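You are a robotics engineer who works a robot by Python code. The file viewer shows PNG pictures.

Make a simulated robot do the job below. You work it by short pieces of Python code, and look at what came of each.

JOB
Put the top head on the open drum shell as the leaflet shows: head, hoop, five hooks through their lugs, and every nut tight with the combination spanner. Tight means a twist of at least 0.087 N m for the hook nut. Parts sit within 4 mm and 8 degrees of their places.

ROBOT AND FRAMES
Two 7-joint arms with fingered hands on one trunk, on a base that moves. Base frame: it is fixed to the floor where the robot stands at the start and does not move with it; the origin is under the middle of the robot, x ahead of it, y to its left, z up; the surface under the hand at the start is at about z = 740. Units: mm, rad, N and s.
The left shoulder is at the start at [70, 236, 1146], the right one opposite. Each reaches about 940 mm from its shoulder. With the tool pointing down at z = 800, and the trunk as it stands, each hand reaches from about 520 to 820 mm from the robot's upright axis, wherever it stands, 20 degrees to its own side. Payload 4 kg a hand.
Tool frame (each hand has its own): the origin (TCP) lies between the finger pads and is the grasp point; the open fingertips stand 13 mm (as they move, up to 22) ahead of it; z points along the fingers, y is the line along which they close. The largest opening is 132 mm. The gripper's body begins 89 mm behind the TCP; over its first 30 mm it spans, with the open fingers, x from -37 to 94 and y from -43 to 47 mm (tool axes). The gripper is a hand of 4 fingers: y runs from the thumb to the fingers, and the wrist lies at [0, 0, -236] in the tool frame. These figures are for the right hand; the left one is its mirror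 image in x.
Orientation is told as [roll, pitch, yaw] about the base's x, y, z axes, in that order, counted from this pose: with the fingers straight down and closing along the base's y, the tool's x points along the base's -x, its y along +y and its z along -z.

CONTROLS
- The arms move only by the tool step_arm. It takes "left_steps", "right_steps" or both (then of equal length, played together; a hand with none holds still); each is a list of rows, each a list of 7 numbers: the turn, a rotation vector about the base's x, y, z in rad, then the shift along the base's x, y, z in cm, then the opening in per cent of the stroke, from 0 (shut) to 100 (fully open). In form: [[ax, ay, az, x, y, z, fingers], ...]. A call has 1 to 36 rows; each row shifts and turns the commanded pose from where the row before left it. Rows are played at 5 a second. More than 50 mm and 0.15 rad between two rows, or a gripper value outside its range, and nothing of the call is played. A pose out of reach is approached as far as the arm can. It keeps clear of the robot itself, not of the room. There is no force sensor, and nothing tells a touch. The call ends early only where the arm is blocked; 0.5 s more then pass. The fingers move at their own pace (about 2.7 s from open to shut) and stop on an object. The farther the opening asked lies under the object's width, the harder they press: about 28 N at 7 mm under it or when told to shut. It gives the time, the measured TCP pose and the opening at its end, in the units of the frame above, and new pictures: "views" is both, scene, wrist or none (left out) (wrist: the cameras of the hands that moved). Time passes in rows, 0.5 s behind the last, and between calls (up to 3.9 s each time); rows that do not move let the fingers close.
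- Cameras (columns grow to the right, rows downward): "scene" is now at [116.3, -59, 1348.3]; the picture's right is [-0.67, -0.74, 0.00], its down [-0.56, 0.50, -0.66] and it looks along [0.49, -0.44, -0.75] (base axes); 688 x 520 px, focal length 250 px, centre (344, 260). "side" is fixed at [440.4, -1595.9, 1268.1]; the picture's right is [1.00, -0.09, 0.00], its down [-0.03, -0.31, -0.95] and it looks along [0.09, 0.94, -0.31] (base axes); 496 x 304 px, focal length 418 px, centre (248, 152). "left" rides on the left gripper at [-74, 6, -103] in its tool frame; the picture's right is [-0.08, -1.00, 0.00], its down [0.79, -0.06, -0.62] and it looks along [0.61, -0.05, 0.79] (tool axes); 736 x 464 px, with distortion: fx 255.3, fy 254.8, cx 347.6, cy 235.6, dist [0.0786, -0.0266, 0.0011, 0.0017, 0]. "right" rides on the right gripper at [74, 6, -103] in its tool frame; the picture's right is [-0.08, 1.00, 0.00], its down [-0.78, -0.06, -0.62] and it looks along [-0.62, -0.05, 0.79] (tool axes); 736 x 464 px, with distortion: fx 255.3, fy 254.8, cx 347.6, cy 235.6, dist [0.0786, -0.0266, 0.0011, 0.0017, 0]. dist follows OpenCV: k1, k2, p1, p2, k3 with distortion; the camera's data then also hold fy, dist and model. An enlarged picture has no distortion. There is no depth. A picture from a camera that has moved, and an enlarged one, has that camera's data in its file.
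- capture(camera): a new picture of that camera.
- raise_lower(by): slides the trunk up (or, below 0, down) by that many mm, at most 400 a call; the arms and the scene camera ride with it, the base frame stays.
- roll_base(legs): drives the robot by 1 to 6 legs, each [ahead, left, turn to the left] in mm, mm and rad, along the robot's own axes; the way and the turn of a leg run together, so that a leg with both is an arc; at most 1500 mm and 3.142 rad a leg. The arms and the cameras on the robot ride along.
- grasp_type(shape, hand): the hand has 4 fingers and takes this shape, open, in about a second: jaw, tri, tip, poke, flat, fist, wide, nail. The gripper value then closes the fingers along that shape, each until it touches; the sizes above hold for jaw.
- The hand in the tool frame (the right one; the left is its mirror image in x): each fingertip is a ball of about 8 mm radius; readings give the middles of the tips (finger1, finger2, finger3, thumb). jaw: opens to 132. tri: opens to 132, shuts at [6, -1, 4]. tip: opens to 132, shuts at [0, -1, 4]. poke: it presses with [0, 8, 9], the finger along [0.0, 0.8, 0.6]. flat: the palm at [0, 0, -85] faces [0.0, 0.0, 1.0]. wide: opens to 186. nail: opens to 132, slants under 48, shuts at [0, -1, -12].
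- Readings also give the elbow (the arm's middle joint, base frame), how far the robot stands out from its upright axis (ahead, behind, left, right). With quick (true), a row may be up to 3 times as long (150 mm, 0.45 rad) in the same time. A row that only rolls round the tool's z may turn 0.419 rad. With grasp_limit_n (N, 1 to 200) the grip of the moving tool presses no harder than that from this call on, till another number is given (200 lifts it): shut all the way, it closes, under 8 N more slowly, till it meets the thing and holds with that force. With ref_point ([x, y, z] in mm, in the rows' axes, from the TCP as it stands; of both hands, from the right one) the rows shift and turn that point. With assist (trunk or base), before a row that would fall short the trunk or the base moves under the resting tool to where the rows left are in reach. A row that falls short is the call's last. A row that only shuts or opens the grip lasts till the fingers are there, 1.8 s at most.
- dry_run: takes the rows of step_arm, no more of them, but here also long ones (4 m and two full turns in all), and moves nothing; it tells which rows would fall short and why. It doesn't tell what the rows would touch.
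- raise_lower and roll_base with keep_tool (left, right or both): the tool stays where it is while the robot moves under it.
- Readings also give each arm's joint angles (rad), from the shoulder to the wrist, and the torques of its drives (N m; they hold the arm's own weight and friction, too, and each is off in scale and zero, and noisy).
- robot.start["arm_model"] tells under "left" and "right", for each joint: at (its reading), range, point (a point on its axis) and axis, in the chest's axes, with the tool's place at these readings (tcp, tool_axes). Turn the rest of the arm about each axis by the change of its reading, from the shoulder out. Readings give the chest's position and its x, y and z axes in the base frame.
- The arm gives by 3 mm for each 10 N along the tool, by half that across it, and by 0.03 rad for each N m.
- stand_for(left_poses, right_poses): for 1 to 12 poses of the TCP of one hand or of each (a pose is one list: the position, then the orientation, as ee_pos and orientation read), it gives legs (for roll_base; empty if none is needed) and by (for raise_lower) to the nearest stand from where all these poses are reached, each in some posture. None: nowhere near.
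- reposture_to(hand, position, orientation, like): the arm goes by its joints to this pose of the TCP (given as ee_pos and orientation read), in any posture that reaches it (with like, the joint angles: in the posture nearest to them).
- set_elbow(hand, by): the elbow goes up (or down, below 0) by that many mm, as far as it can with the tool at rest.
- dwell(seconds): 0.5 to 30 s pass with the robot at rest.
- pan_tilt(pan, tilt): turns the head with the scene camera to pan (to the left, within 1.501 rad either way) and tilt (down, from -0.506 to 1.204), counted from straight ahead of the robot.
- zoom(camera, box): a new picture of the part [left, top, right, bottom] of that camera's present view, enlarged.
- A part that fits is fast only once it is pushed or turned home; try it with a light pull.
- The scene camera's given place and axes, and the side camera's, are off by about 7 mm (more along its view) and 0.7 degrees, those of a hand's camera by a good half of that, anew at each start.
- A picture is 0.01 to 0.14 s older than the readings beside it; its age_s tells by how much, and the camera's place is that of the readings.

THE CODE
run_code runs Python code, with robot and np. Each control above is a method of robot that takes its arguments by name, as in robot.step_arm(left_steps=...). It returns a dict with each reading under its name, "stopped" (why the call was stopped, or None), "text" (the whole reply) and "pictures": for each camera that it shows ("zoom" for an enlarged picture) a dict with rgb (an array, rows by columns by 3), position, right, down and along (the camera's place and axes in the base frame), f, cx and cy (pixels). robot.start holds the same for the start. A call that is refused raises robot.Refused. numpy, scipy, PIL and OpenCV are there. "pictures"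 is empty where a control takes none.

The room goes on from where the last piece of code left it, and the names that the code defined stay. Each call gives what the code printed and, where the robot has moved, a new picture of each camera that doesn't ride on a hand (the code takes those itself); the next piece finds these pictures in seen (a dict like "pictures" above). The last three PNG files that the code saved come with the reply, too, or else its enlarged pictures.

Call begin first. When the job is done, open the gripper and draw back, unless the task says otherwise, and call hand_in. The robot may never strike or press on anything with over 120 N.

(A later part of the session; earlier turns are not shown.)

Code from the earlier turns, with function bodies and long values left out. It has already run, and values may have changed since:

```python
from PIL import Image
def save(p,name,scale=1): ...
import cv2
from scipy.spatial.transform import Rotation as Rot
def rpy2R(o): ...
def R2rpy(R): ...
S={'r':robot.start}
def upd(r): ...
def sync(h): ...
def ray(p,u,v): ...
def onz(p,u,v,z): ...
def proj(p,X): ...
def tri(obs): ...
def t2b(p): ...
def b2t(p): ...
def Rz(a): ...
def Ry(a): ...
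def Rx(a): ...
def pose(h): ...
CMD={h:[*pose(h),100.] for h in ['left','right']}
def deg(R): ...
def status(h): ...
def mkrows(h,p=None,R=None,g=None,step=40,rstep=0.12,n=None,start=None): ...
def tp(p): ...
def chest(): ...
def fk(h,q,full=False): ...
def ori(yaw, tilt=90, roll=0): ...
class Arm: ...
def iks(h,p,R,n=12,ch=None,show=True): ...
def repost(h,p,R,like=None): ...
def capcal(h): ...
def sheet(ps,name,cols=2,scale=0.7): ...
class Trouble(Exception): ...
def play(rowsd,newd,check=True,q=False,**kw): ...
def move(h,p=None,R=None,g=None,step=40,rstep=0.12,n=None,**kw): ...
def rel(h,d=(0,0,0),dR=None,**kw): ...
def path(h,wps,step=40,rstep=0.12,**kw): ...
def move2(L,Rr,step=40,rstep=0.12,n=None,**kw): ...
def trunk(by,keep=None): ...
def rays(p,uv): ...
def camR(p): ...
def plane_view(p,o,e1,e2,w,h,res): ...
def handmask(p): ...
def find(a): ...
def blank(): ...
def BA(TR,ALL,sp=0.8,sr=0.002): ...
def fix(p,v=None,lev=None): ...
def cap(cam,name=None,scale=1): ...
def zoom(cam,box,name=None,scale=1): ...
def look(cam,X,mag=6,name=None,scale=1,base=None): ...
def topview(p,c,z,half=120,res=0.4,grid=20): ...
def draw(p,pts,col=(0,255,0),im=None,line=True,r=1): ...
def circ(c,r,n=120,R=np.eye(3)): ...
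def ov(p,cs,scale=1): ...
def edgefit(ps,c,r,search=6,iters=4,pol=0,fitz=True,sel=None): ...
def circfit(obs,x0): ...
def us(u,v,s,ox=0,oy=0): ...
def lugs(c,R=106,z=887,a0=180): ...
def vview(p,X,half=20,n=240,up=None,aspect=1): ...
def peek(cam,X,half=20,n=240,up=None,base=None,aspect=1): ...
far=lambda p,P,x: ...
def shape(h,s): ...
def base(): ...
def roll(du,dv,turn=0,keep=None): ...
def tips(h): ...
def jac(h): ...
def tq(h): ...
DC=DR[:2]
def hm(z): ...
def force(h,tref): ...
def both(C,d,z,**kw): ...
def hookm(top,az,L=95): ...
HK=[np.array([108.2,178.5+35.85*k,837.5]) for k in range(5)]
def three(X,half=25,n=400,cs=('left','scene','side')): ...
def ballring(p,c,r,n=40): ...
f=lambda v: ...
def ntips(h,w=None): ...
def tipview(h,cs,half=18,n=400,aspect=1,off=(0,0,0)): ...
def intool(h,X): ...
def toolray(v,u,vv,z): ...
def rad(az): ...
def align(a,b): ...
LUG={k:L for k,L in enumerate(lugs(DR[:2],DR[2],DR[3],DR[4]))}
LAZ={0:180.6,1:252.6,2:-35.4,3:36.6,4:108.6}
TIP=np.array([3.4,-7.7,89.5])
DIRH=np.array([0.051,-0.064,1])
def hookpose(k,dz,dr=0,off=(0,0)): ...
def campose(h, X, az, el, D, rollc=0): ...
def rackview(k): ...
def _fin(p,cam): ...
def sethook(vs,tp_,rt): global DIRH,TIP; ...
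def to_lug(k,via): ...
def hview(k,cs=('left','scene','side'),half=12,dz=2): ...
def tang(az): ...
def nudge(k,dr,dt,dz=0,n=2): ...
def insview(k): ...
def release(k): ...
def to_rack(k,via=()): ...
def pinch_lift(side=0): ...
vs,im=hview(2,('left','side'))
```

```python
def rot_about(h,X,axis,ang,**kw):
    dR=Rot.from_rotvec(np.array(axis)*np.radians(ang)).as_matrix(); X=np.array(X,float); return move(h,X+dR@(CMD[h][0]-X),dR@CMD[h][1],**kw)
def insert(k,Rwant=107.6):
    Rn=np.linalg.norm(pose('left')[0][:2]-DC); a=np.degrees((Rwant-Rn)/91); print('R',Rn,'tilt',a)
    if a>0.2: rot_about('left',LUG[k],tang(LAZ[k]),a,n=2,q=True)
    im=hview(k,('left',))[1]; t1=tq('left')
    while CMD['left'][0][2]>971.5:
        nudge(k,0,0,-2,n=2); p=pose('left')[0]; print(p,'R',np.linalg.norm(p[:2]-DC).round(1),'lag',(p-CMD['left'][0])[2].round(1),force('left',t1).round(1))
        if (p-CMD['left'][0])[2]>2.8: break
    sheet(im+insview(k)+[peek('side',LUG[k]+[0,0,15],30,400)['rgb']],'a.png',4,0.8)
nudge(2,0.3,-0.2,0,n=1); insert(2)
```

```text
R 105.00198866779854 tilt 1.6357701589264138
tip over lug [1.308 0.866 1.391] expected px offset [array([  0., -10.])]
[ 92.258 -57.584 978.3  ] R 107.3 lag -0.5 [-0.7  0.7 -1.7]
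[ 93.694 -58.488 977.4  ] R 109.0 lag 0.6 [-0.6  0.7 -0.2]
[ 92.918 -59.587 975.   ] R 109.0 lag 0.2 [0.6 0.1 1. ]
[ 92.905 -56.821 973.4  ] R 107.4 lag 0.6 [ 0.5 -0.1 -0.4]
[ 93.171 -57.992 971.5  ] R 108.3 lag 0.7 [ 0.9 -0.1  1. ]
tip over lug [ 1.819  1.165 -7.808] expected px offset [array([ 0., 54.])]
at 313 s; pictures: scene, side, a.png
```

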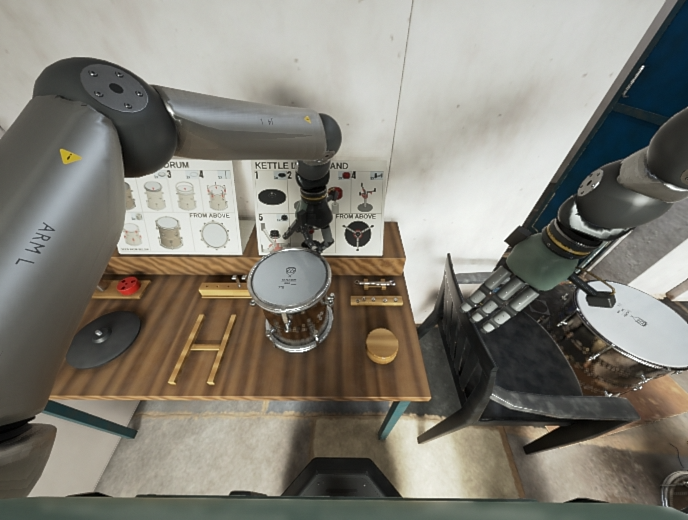

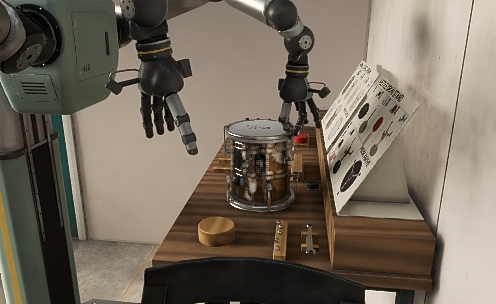

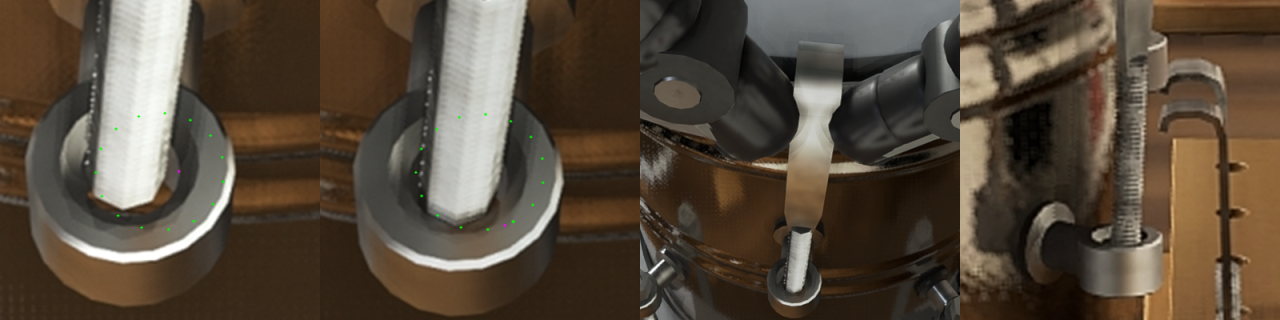

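```python
rot_about('left',LUG[2]-[0,0,4],rad(LAZ[2]),1.6,n=2); nudge(2,-0.6,0,0,n=1)
im=release(2); sheet(im,'a.png',3,1)
def to_rack(k,via=()):
    for w in via: move('left',*w,q=True)
    move('left',[90,HK[k][1]+10,1020],ori(0),g=14,q=True); move('left',HK[k]+[0.3,-1.5,30],step=25,q=True); rel('left',[0,0,-9],n=2)
to_rack(1,[([100,0,1040],ori(-10))]); vs,im2=rackview(1); sheet(im2,'b.png',3,1)
```

```text
left pos [ 92.7 -60.4 971.8] rpy [  1.9   2.9 -35.5] w 5.2 | err [0.8 0.1 1. ] [-0.4 -0.  -0.2] g 0 q [ 2.02  0.   -2.3   1.15 -1.14  0.68 -2.65] t 314.1
left pos [109.  213.1 859.6] rpy [-0.3 -0.1 -0.3] w 18.5 | err [0.5 0.2 1.1] [-0.3 -0.1 -0.3] g 14 q [ 1.8   0.54 -2.3   1.12 -1.08  0.44 -2.53] t 325.5
at 326 s; pictures: scene, side, a.png, b.png
```

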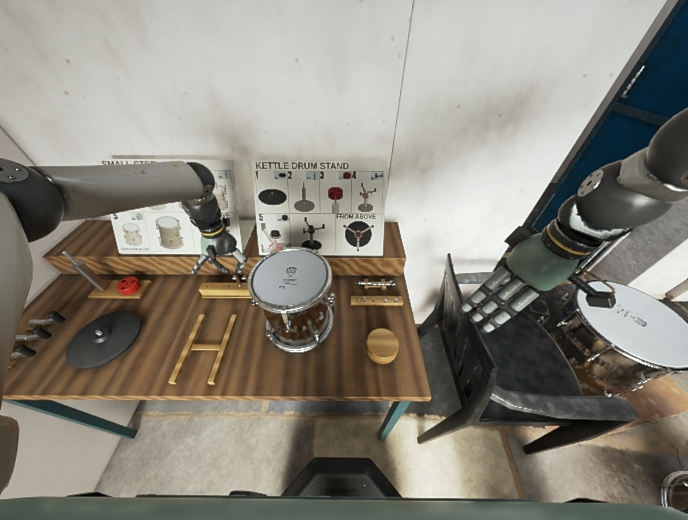

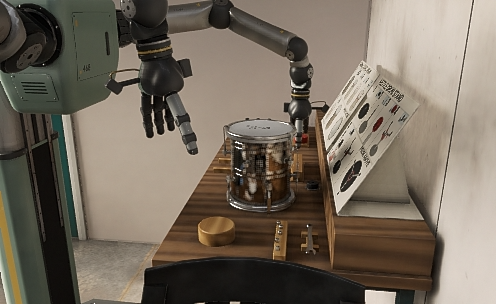

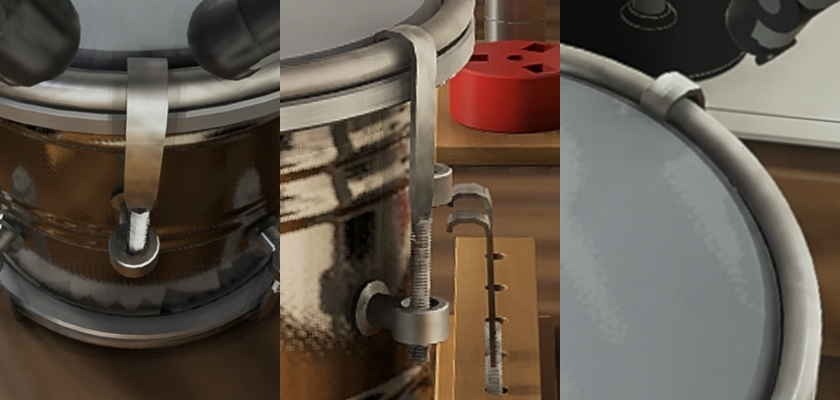

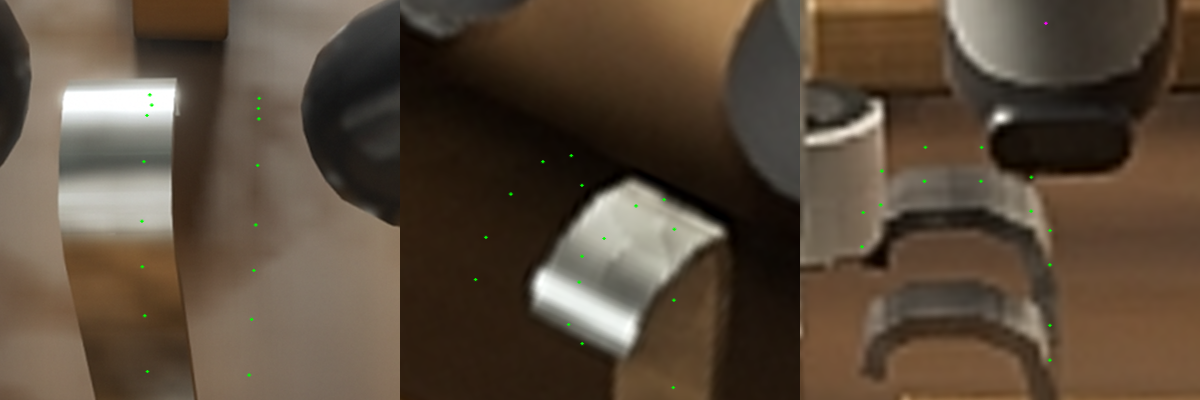

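```python
v=peek('left',[108,196,830],35,500,aspect=1.4); v2=peek('scene',[108,196,830],35,500,aspect=1)
sheet([ov(x,[hookm(HK[0],0),hookm(HK[1],0)]) for x in (v,v2)],'a.png',2,1)
```

```text
at 326 s; pictures: a.png
```

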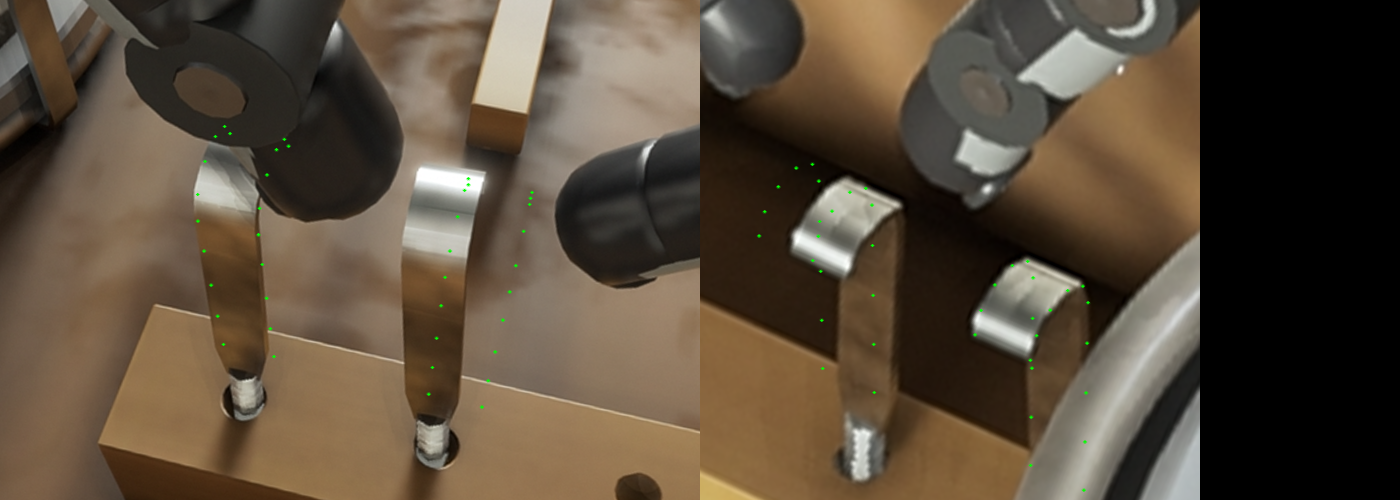

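```python
move('left',[107.3,209.5,856],g=10,n=3,q=True); move('left',[107.3,209.5,846.5],n=4); a=peek('left',[108,200,835],25,400)['rgb']
move('left',[107.3,217,846.5],n=5); b=peek('left',[108,200,835],25,400)['rgb']
move('left',[107.3,217,834],n=6)
sheet([a,b,peek('scene',[108,200,835],25,400)['rgb']]+tipview('left',['left','scene','side']),'a.png',3,1)
```

```text
left pos [107.1 210.9 847.1] rpy [-0.3  0.  -0.3] w 13.7 | err [-0.2  1.4  0.6] [-0.3  0.  -0.3] g 10 q [ 1.78  0.53 -2.3   1.12 -1.06  0.42 -2.52] t 327.6
left pos [108.  216.8 846.5] rpy [-0.3 -0.1 -0.2] w 13.7 | err [ 0.7 -0.2  0. ] [-0.3 -0.1 -0.2] g 10 q [ 1.78  0.54 -2.31  1.11 -1.06  0.43 -2.53] t 328.9
left pos [107.4 217.  834.1] rpy [-0.3  0.  -0.3] w 13.7 | err [ 0.1 -0.   0.1] [-0.3  0.  -0.3] g 10 q [ 1.75  0.54 -2.31  1.1  -1.04  0.42 -2.53] t 330.4
at 330 s; pictures: scene, side, a.png
```

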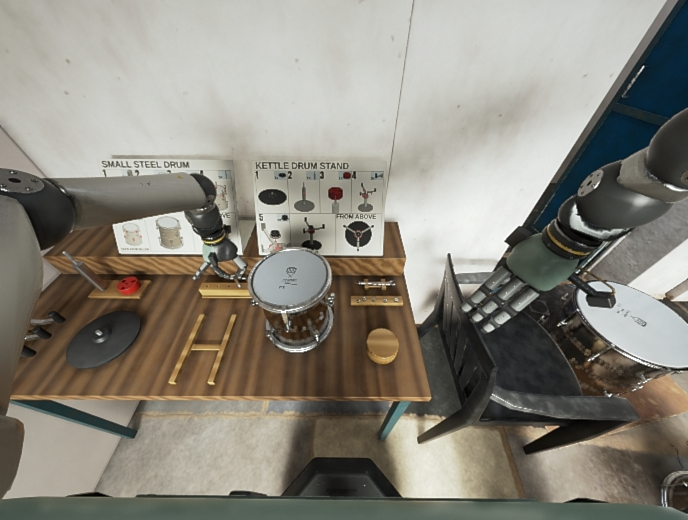

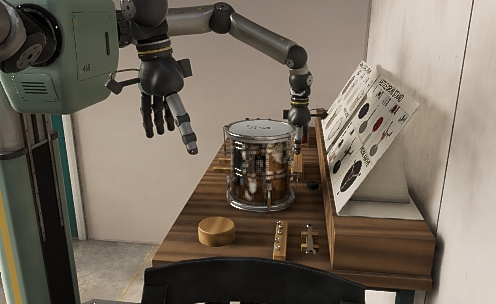

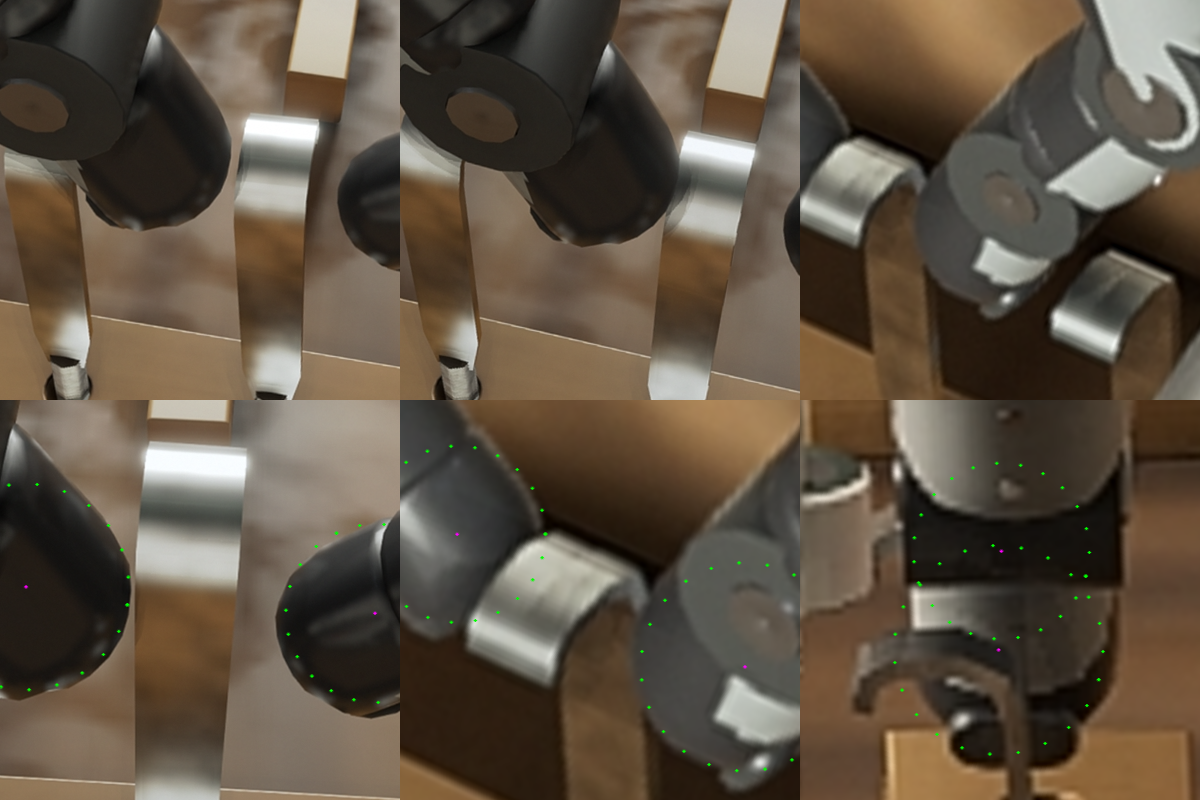

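```python
rel('left',[0,-0.7,0],n=1,q=True)
vs=pinch_lift(0)
```

```text
w 6.3 [[-23.1, 88.4, -1.0], [-0.6, 9.4, 5.3], [23.1, 82.1, 1.1], [-0.3, -12.7, 3.4]]
left pos [104.3 290.5 931.9] rpy [-0.3 -0.1 -0.3] w 5.3 | err [-0.7  0.5  1.9] [-0.3 -0.1 -0.3] g 0 q [ 1.94  0.61 -2.38  1.05 -1.18  0.56 -2.72] t 337.8
at 338 s; pictures: scene, side, a.png
```

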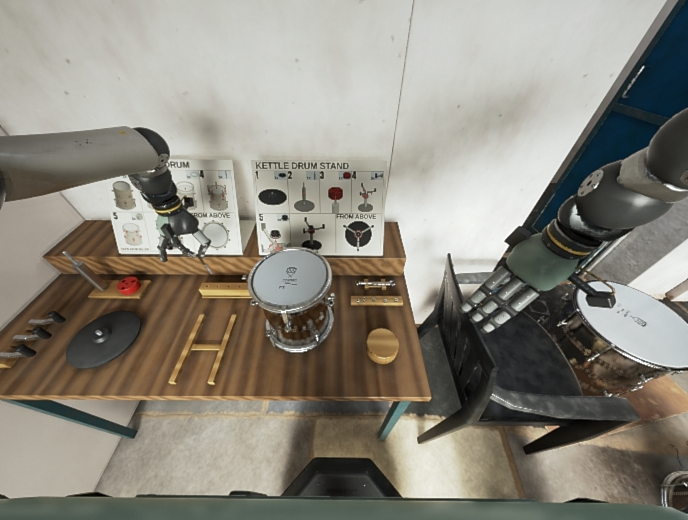

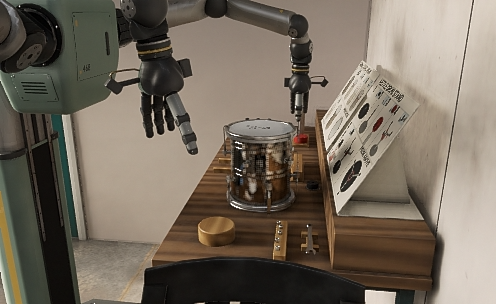

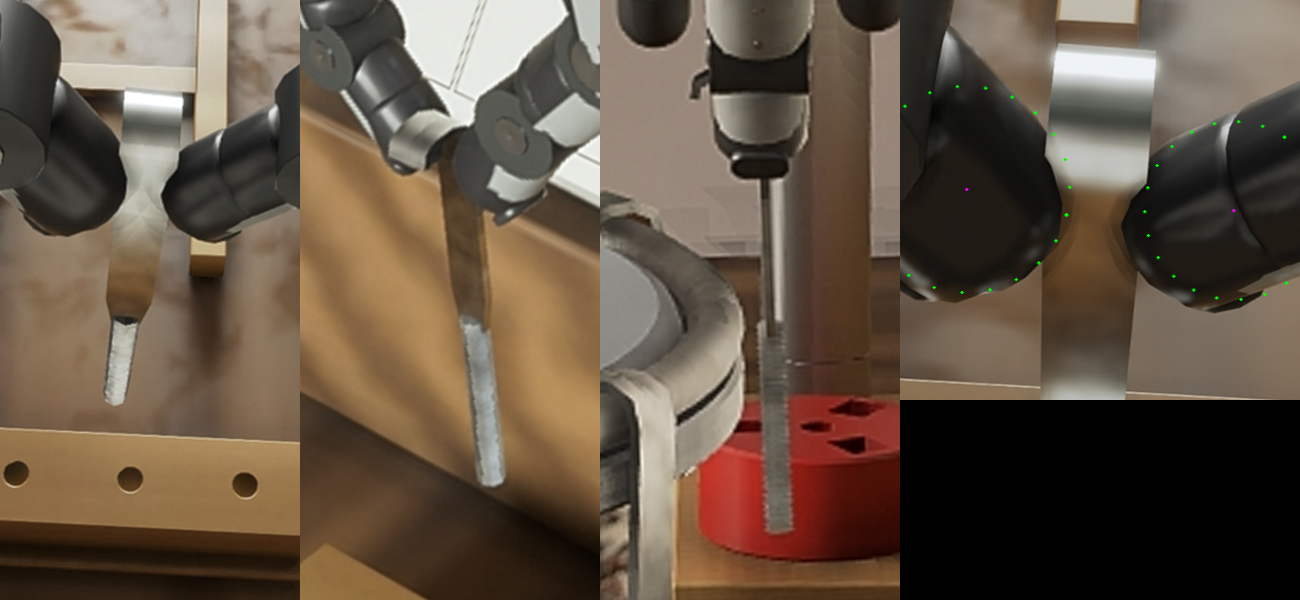

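```python
sethook(vs,[(114,397),(192,481),(180,529)],[(124,316),(174,322),(173,323)])
def hookpose(k,dz,dr=0,off=(0,0),lean=1.3):
    R=Rot.from_rotvec(tang(LAZ[k])*np.radians(lean)).as_matrix()@ori(LAZ[k])@align(DIRH,[0,0,1]); return LUG[k]+[off[0],off[1],dz]+dr*rad(LAZ[k])-R@TIP,R
move('left',[40,220,1070],ori(30),step=20,q=True); move('left',[-60,80,1070],ori(130),step=20,q=True); move('left',[-70,-70,1070],ori(215),step=20,q=True)
move('left',*hookpose(1,92,20),step=20,q=True)
move('left',*hookpose(1,40,20),step=20,q=True); move('left',*hookpose(1,10,5),step=10,q=True); move('left',*hookpose(1,3,0.5),n=4)
vs,im=hview(1); sheet(im,'a.png',3,1)
```

```text
[-4.237 -7.969 90.693] [-2.92  -4.554 48.958] [-0.032 -0.078  1.   ] [1.075 1.035 1.805] [0.927 1.202 1.753]
left pos [ -28.1 -100.8  983.6] rpy [   4.2    2.9 -107.6] w 6.5 | err [-0.2 -0.6  0.9] [-0.1  0.3 -0.3] g 0 q [ 2.1   0.2  -2.02  1.79 -1.16  0.35  2.82] t 352.4
tip over lug [-0.886 -1.296  3.878] expected px offset [array([  0., -27.]), array([  0., -37.]), array([  0., -61.])]
at 352 s; pictures: scene, side, a.png
```

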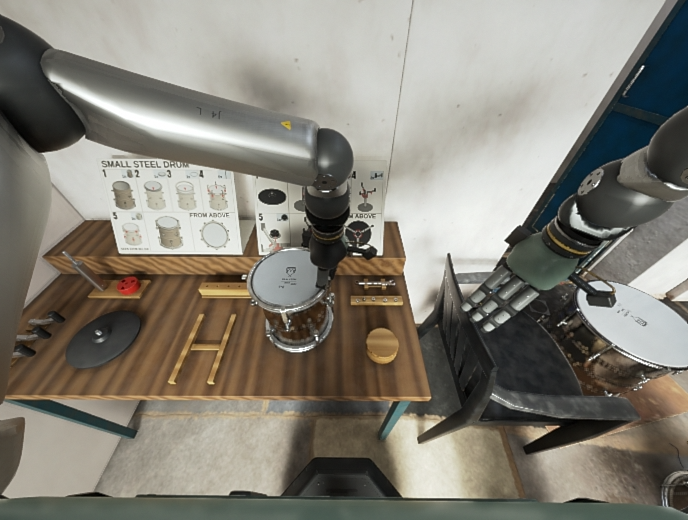

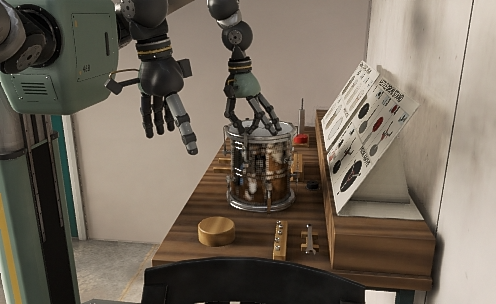

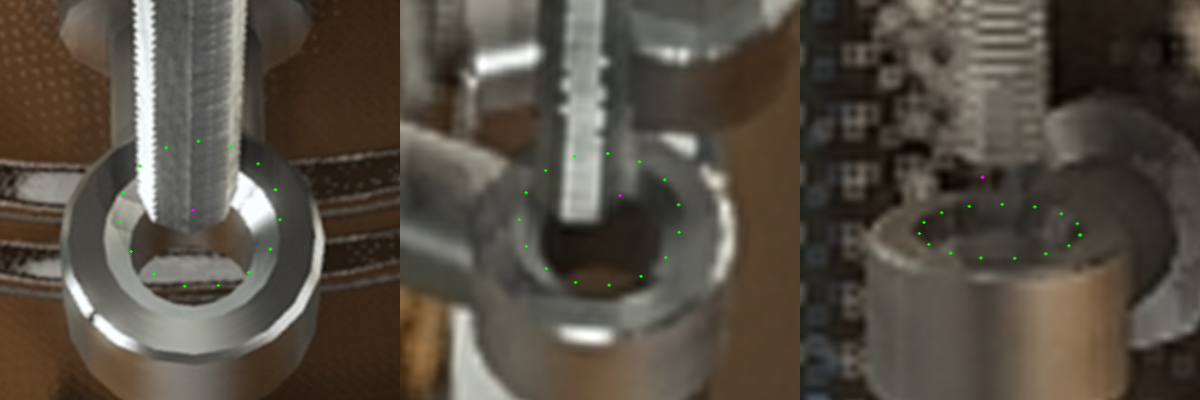

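```python
nudge(1,1.2,0.2,-1.5,n=2); insert(1)
```

```text
R 108.66137142567737 tilt -0.6682648701878785
tip over lug [-2.513 -1.358  2.078] expected px offset [array([  0., -14.])]
[ -27.829 -101.8    979.   ] R 109.0 lag -0.2 [ 0.5  0.2 -0.7]
[ -28.901 -102.044  978.   ] R 109.5 lag 0.8 [ 0.  -0.3  0.8]
[ -29.096 -102.088  976.5  ] R 109.6 lag 1.3 [-0.7 -1.4  3.2]
[ -26.065 -100.989  972.   ] R 107.7 lag -1.2 [ 0.2 -0.9 -1.2]
[ -29.677 -103.143  972.8  ] R 110.8 lag 1.6 [0.6 0.  0.7]
tip over lug [-2.487 -3.53  -6.921] expected px offset [array([ 0., 49.])]
at 357 s; pictures: scene, side, a.png
```

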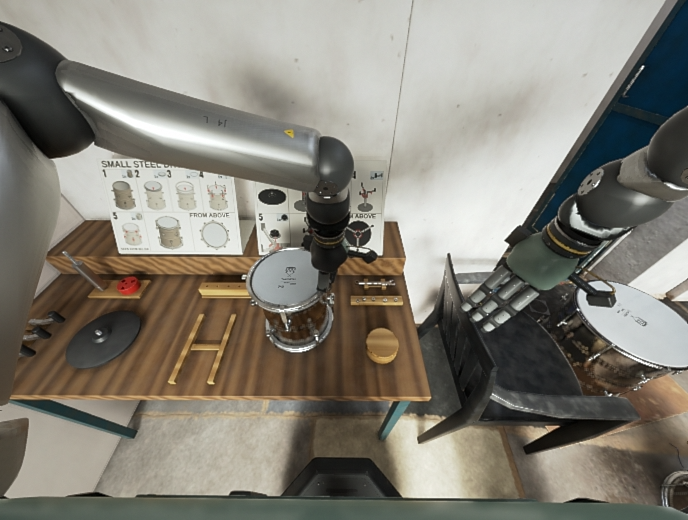

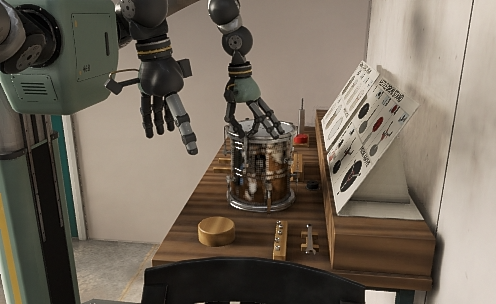

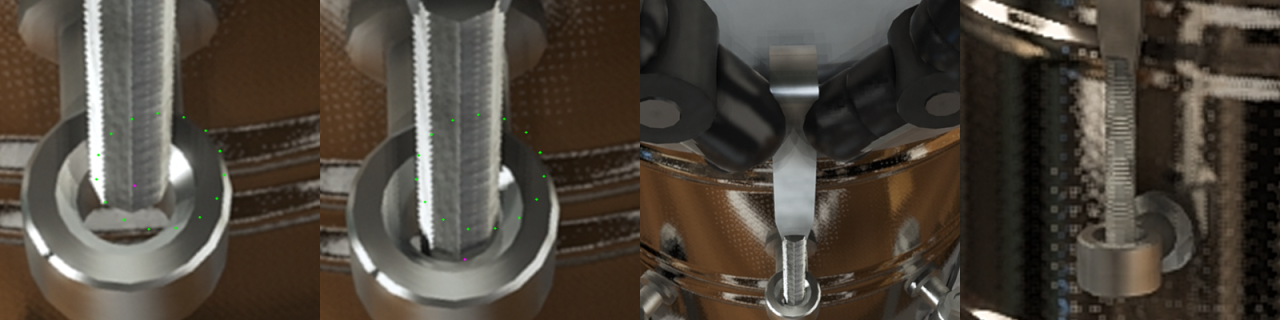

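```python
nudge(1,-1.8,0,-0.7,n=2); im=release(1); sheet(im,'a.png',3,1)
to_rack(0,[([-60,-40,1045],ori(200)),([-20,100,1045],ori(100))]); vs,im2=rackview(0); sheet(im2,'b.png',3,1)
```

```text
left pos [109.  176.8 857.7] rpy [-0.3 -0.1 -0.2] w 17.9 | err [ 0.5 -0.2 -0.8] [-0.3 -0.1 -0.2] g 14 q [ 1.79  0.5  -2.25  1.15 -1.1   0.4  -2.47] t 374.7
at 375 s; pictures: scene, side, a.png, b.png
```

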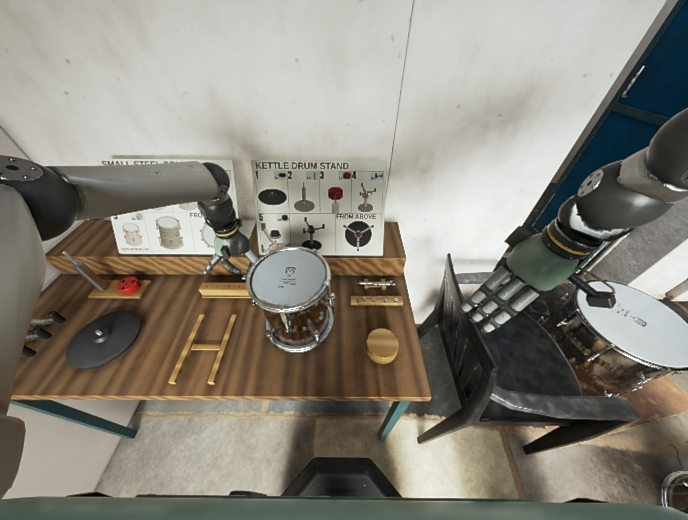

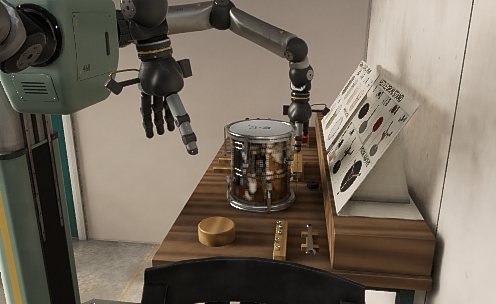

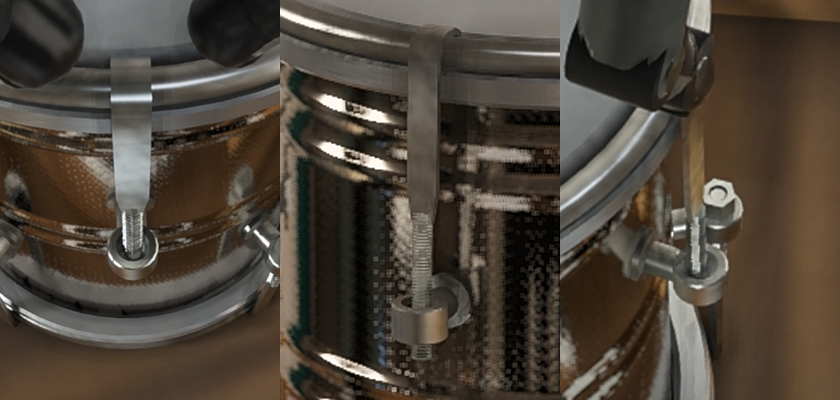

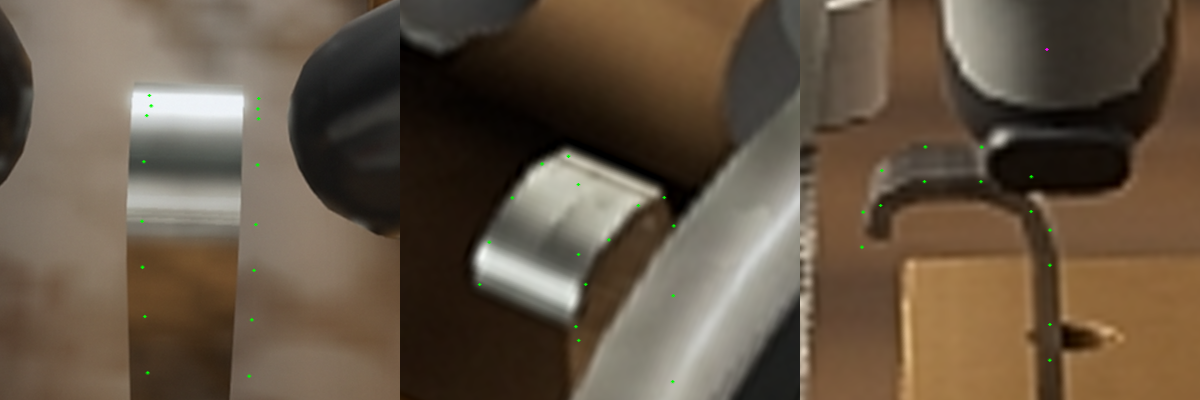

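```python
rel('left',[-1.1,1.3,-10],n=2,q=True); move('left',[*CMD['left'][0][:2],834.3],n=4)
sheet(tipview('left',['left','scene','side']),'a.png',3,1)
```

```text
left pos [107.6 178.6 834.9] rpy [-0.2 -0.1 -0.2] w 17.9 | err [0.2 0.3 0.6] [-0.2 -0.1 -0.2] g 14 q [ 1.74  0.5  -2.26  1.13 -1.07  0.38 -2.46] t 376.6
at 377 s; pictures: scene, side, a.png
```

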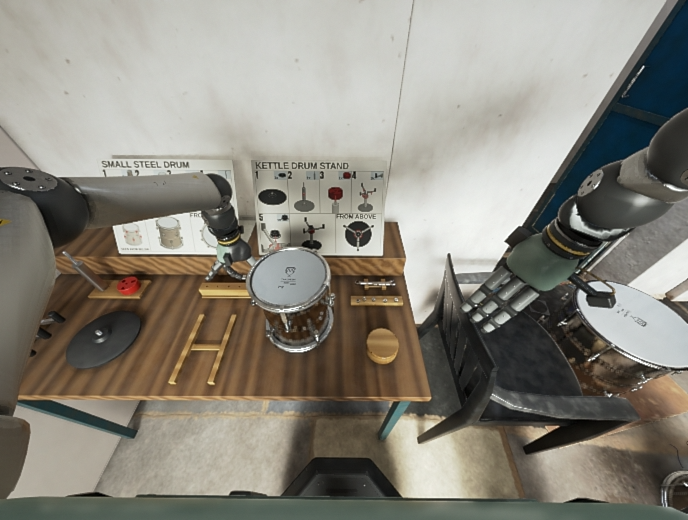

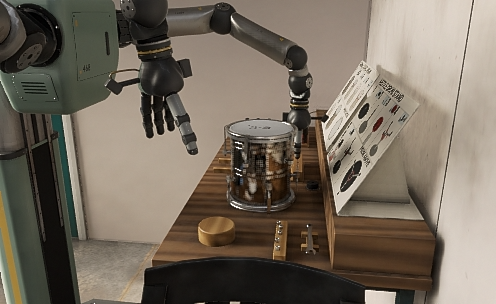

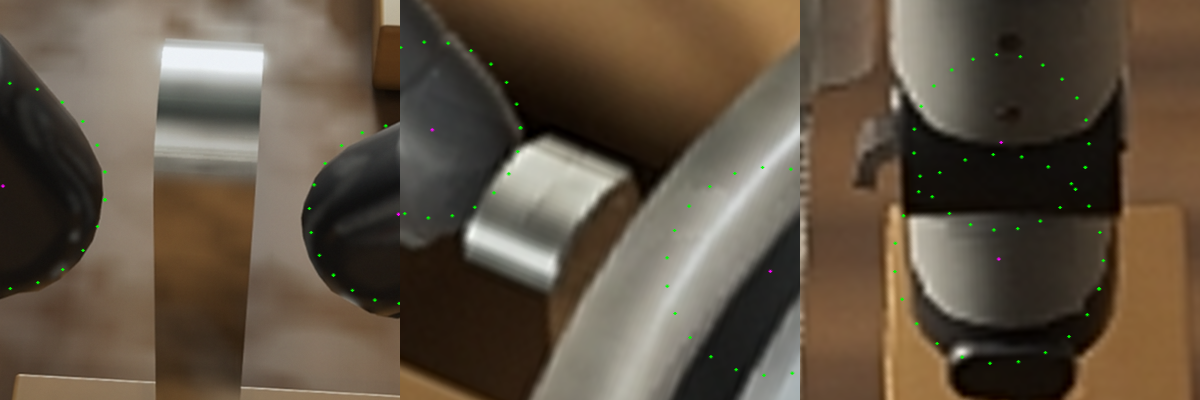

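```python
rel('left',[-0.4,0,0],n=1,q=True)
vs=pinch_lift(0)
```

```text
w 3.7 [[-22.8, 81.4, 1.4], [0.1, 10.6, 4.9], [23.7, 88.1, -1.1], [-0.2, -11.1, 3.9]]
left pos [105.8 291.3 929.1] rpy [-0.3 -0.1 -0.2] w 3.8 | err [ 0.8  1.3 -0.9] [-0.3 -0.1 -0.2] g 0 q [ 1.92  0.62 -2.36  1.04 -1.2   0.53 -2.73] t 384.4
at 384 s; pictures: scene, side, a.png
```

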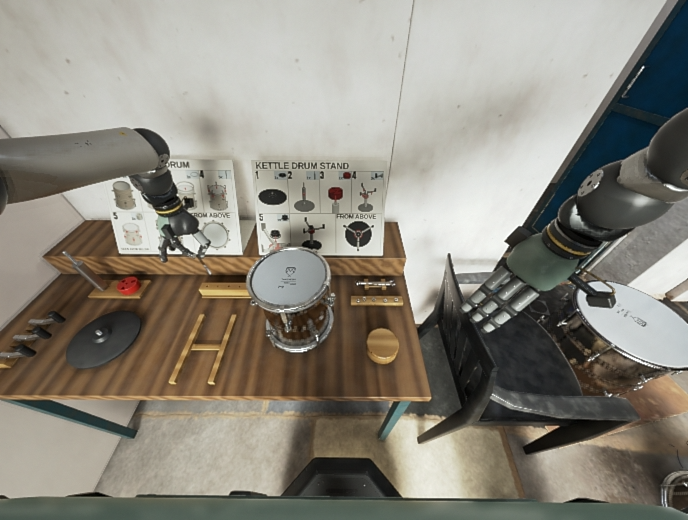

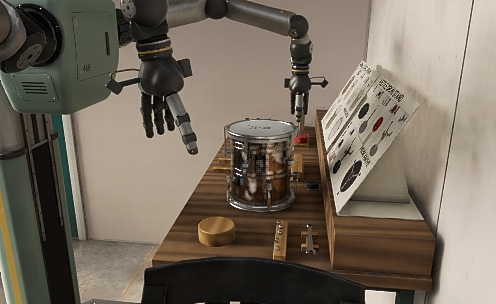

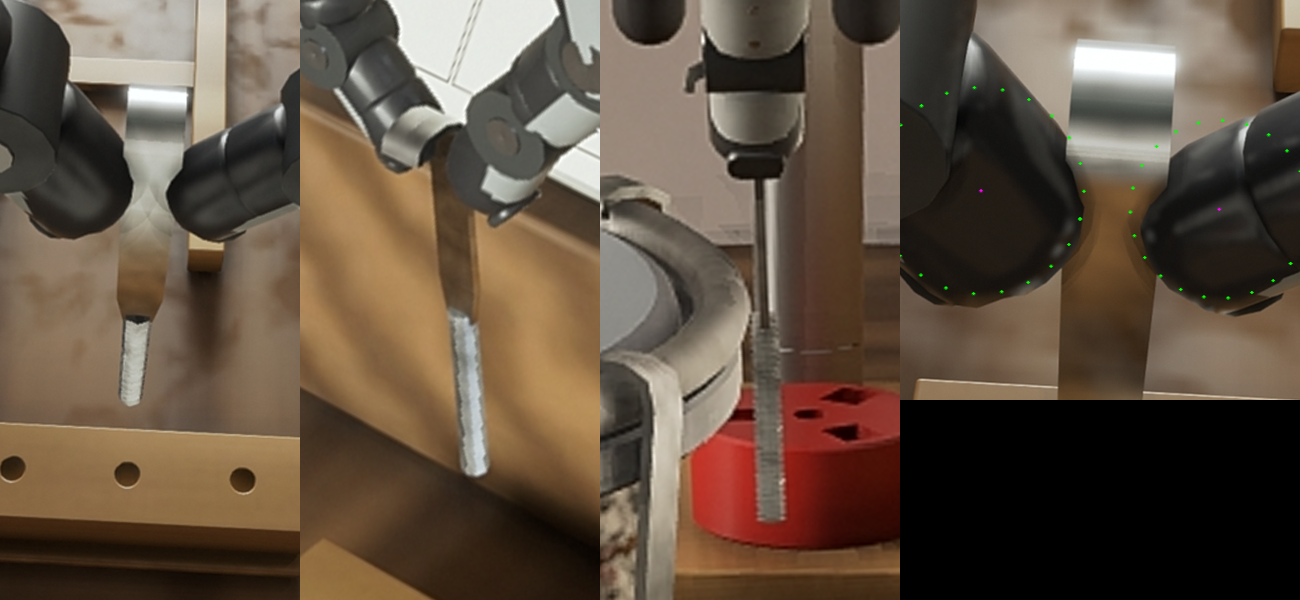

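```python
sethook(vs,[(130,398),(175,469),(172,518)],[(137,315),(162,316),(166,313)])
move('left',[20,230,1030],ori(60),step=20,q=True)
move('left',*hookpose(4,45,30),step=20,q=True); move('left',*hookpose(4,10,5),step=10,q=True); move('left',*hookpose(4,3,1),n=4)
vs,im=hview(4,('left','scene')); sheet(im,'a.png',2,1)
```

```text
[-3.623 -3.872 89.741] [-2.139 -1.944 48.078] [-0.03  -0.037  1.   ] [0.272 0.782 0.858] [0.263 1.291 1.36 ]
left pos [-31.6 104.9 979.3] rpy [  2.1   2.8 108.6] w 3.8 | err [ 0.1 -0.3 -2.2] [ 0.3  0.  -0. ] g 0 q [ 2.15  0.74 -2.16  1.89 -1.22  0.39 -0.15] t 391.6
tip over lug [-0.27   1.107  0.816] expected px offset [array([ 0., -6.]), array([ 0., -9.])]
at 392 s; pictures: scene, side, a.png
```

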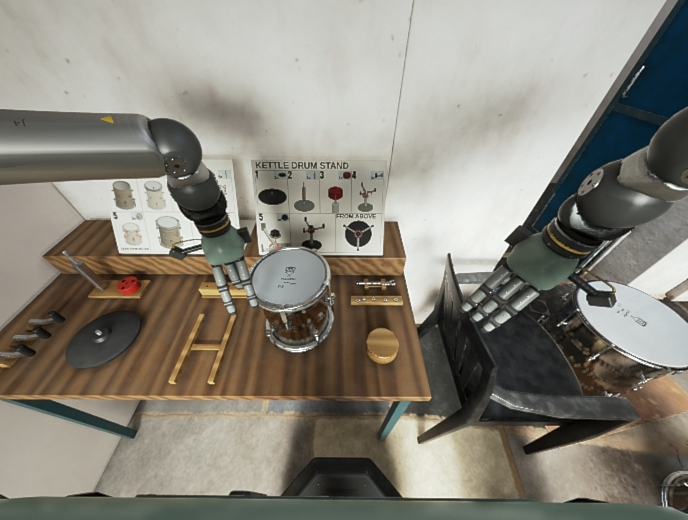

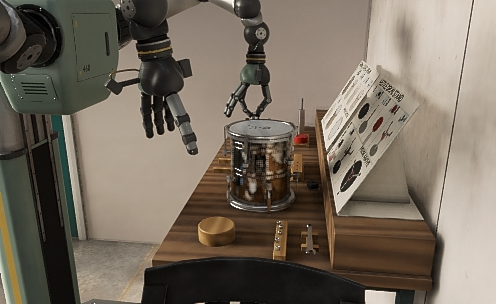

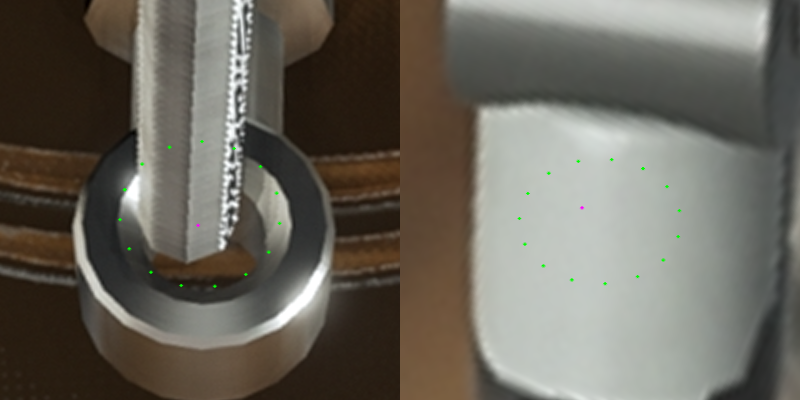

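```python
nudge(4,0,1.0,0,n=1); insert(4)
```

```text
R 107.52013183349693 tilt 0.0502869105282808
tip over lug [-0.137  0.522  1.916] expected px offset [array([  0., -13.])]
[-32.253 104.449 979.4  ] R 107.9 lag -0.1 [0.8 0.5 1.2]
[-32.164 104.059 978.9  ] R 107.5 lag 1.4 [0.2 0.1 6. ]
[-32.067 104.081 978.7  ] R 107.5 lag 3.2 [1.2 0.6 9.4]
tip over lug [-0.444  0.093  0.22 ] expected px offset [array([ 0., -2.])]
at 394 s; pictures: scene, side, a.png
```

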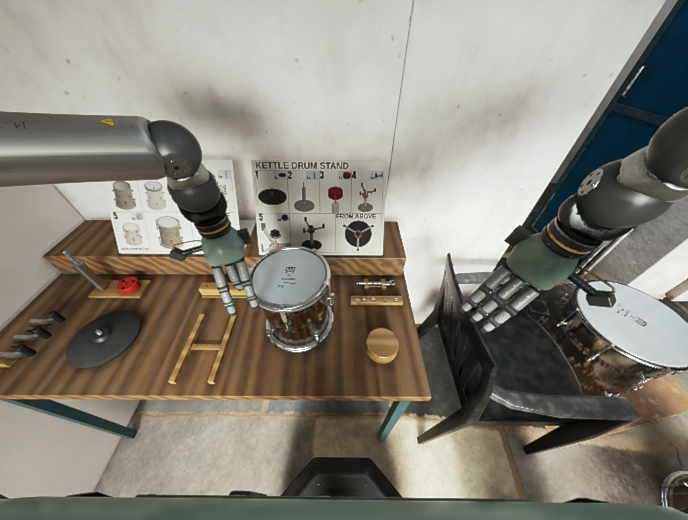

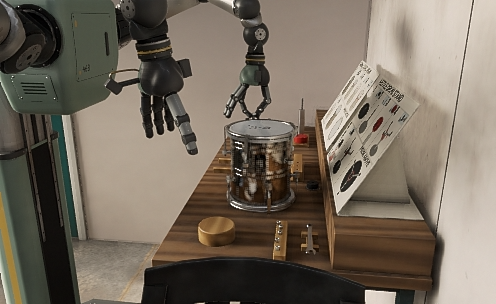

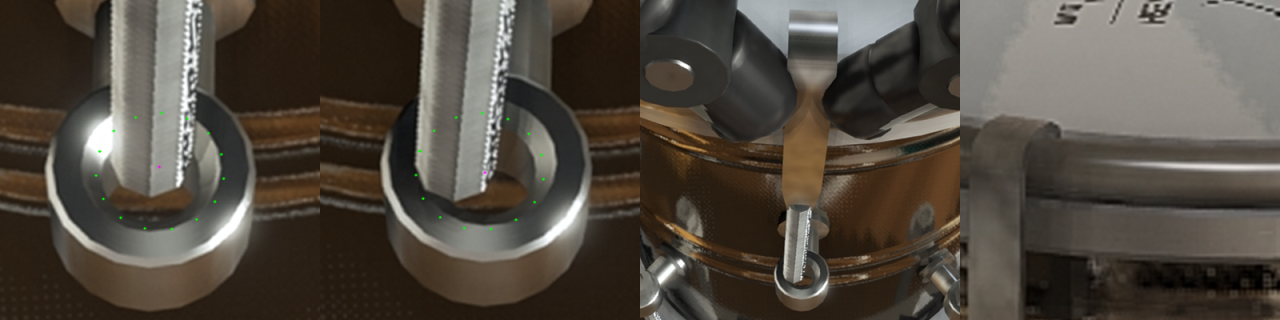

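```python
nudge(4,0,0,5.5,n=3); insert(4,110.2)
```

```text
R 107.61786295923584 tilt 1.6257753248372149
tip over lug [-1.74   0.838  1.459] expected px offset [array([  0., -11.])]
[-33.068 107.135 977.3  ] R 110.7 lag -1.6 [-0.4  0.2  1. ]
[-33.52  106.417 976.   ] R 110.2 lag -0.9 [-0.4  1.7  2.5]
[-33.906 107.663 972.9  ] R 111.5 lag -2.0 [-1.1  1.1  1.9]
[-32.541 107.973 971.6  ] R 111.3 lag -1.3 [-1.1  1.1  3.4]
[-33.707 106.785 971.7  ] R 110.6 lag 0.8 [-1.2  2.4  5.8]
tip over lug [-1.703  0.84  -6.739] expected px offset [array([ 0., 49.])]
at 400 s; pictures: scene, side, a.png
```

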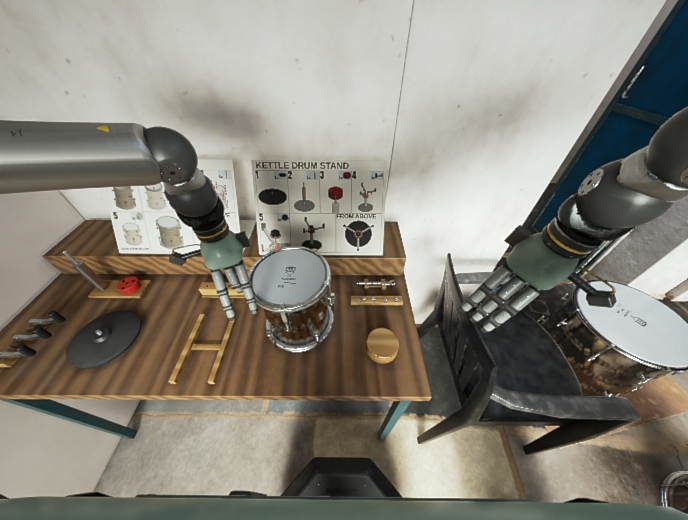

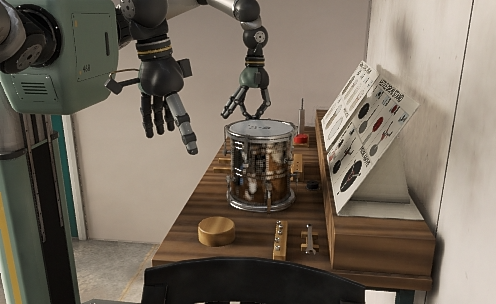

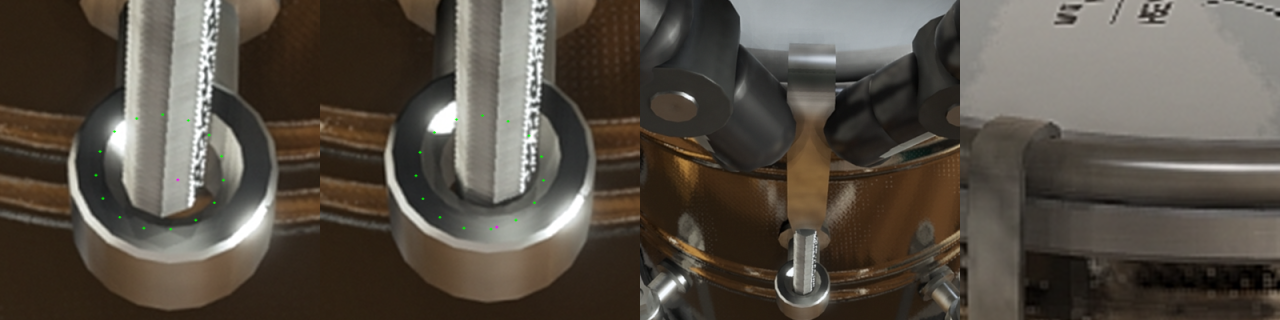

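```python
nudge(4,-2,-0.5,0.5,n=2); im=release(4); sheet(im,'a.png',3,1)
shape('left','jaw')
P,R=campose('left',[*DC,960],-60,85,230,1); print(P); iks('left',P,R,n=1)
P,R=campose('left',[*DC,960],-60,80,260,0); print(P); iks('left',P,R,n=1)
```

```text
[  -3.752    3.011 1063.327]
[  -5.483   30.009 1090.366]
at 407 s; pictures: scene, side, a.png
```

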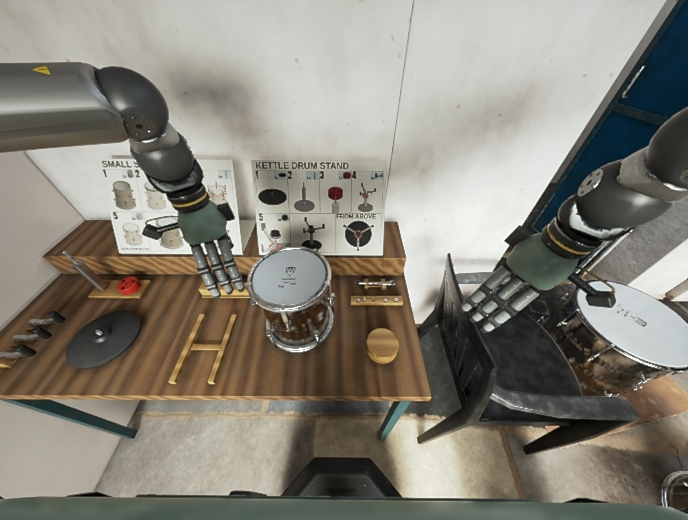

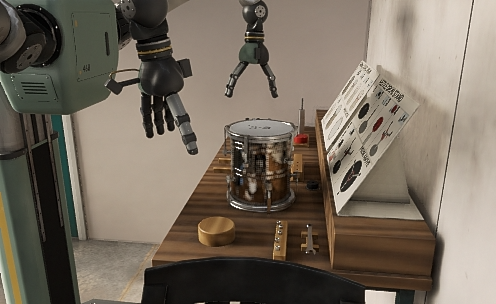

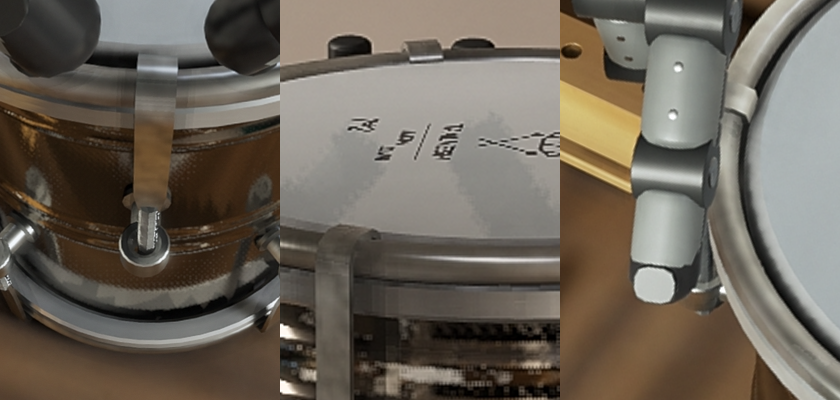

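```python
move('left',[-30,80,1090],ori(40),q=True)
move('left',[-15,15,1085],ori(0,70,0))
p=cap('left'); v=peek('left',[*DC,960],125,900,up=[1,0,0],base=p)
tv=topview(v,DC,960,120,0.25,0); 
def tvov(tv,c,half,res,cs):
    for C_ in cs:
        for X in np.atleast_2d(C_): cv2.circle(tv,(int(round((c[1]+half-X[1])/res)),int(round((c[0]+half-X[0])/res))),1,(0,255,0),-1)
    return tv
Image.fromarray(tvov(tv,DC,120,.25,[circ([*DC,0],102.3,90),circ([*DC,0],94.5,90),circ([*DC,0],87,90)]+[[[*DC,0]+rad(LAZ[k])*r for r in (88,92,96,100,104,108,112)] for k in range(5)])).save('a.png')
```

```text
left pos [ -15.4   13.9 1084.1] rpy [  0.  -20.2  -0.1] w 131.0 | err [-0.4 -1.1 -0.9] [-0.  -0.2 -0.1] g 100 q [ 2.46  0.53 -2.15  2.1  -1.09  0.25 -1.65] t 411.2
at 411 s; pictures: scene, side, a.png
```

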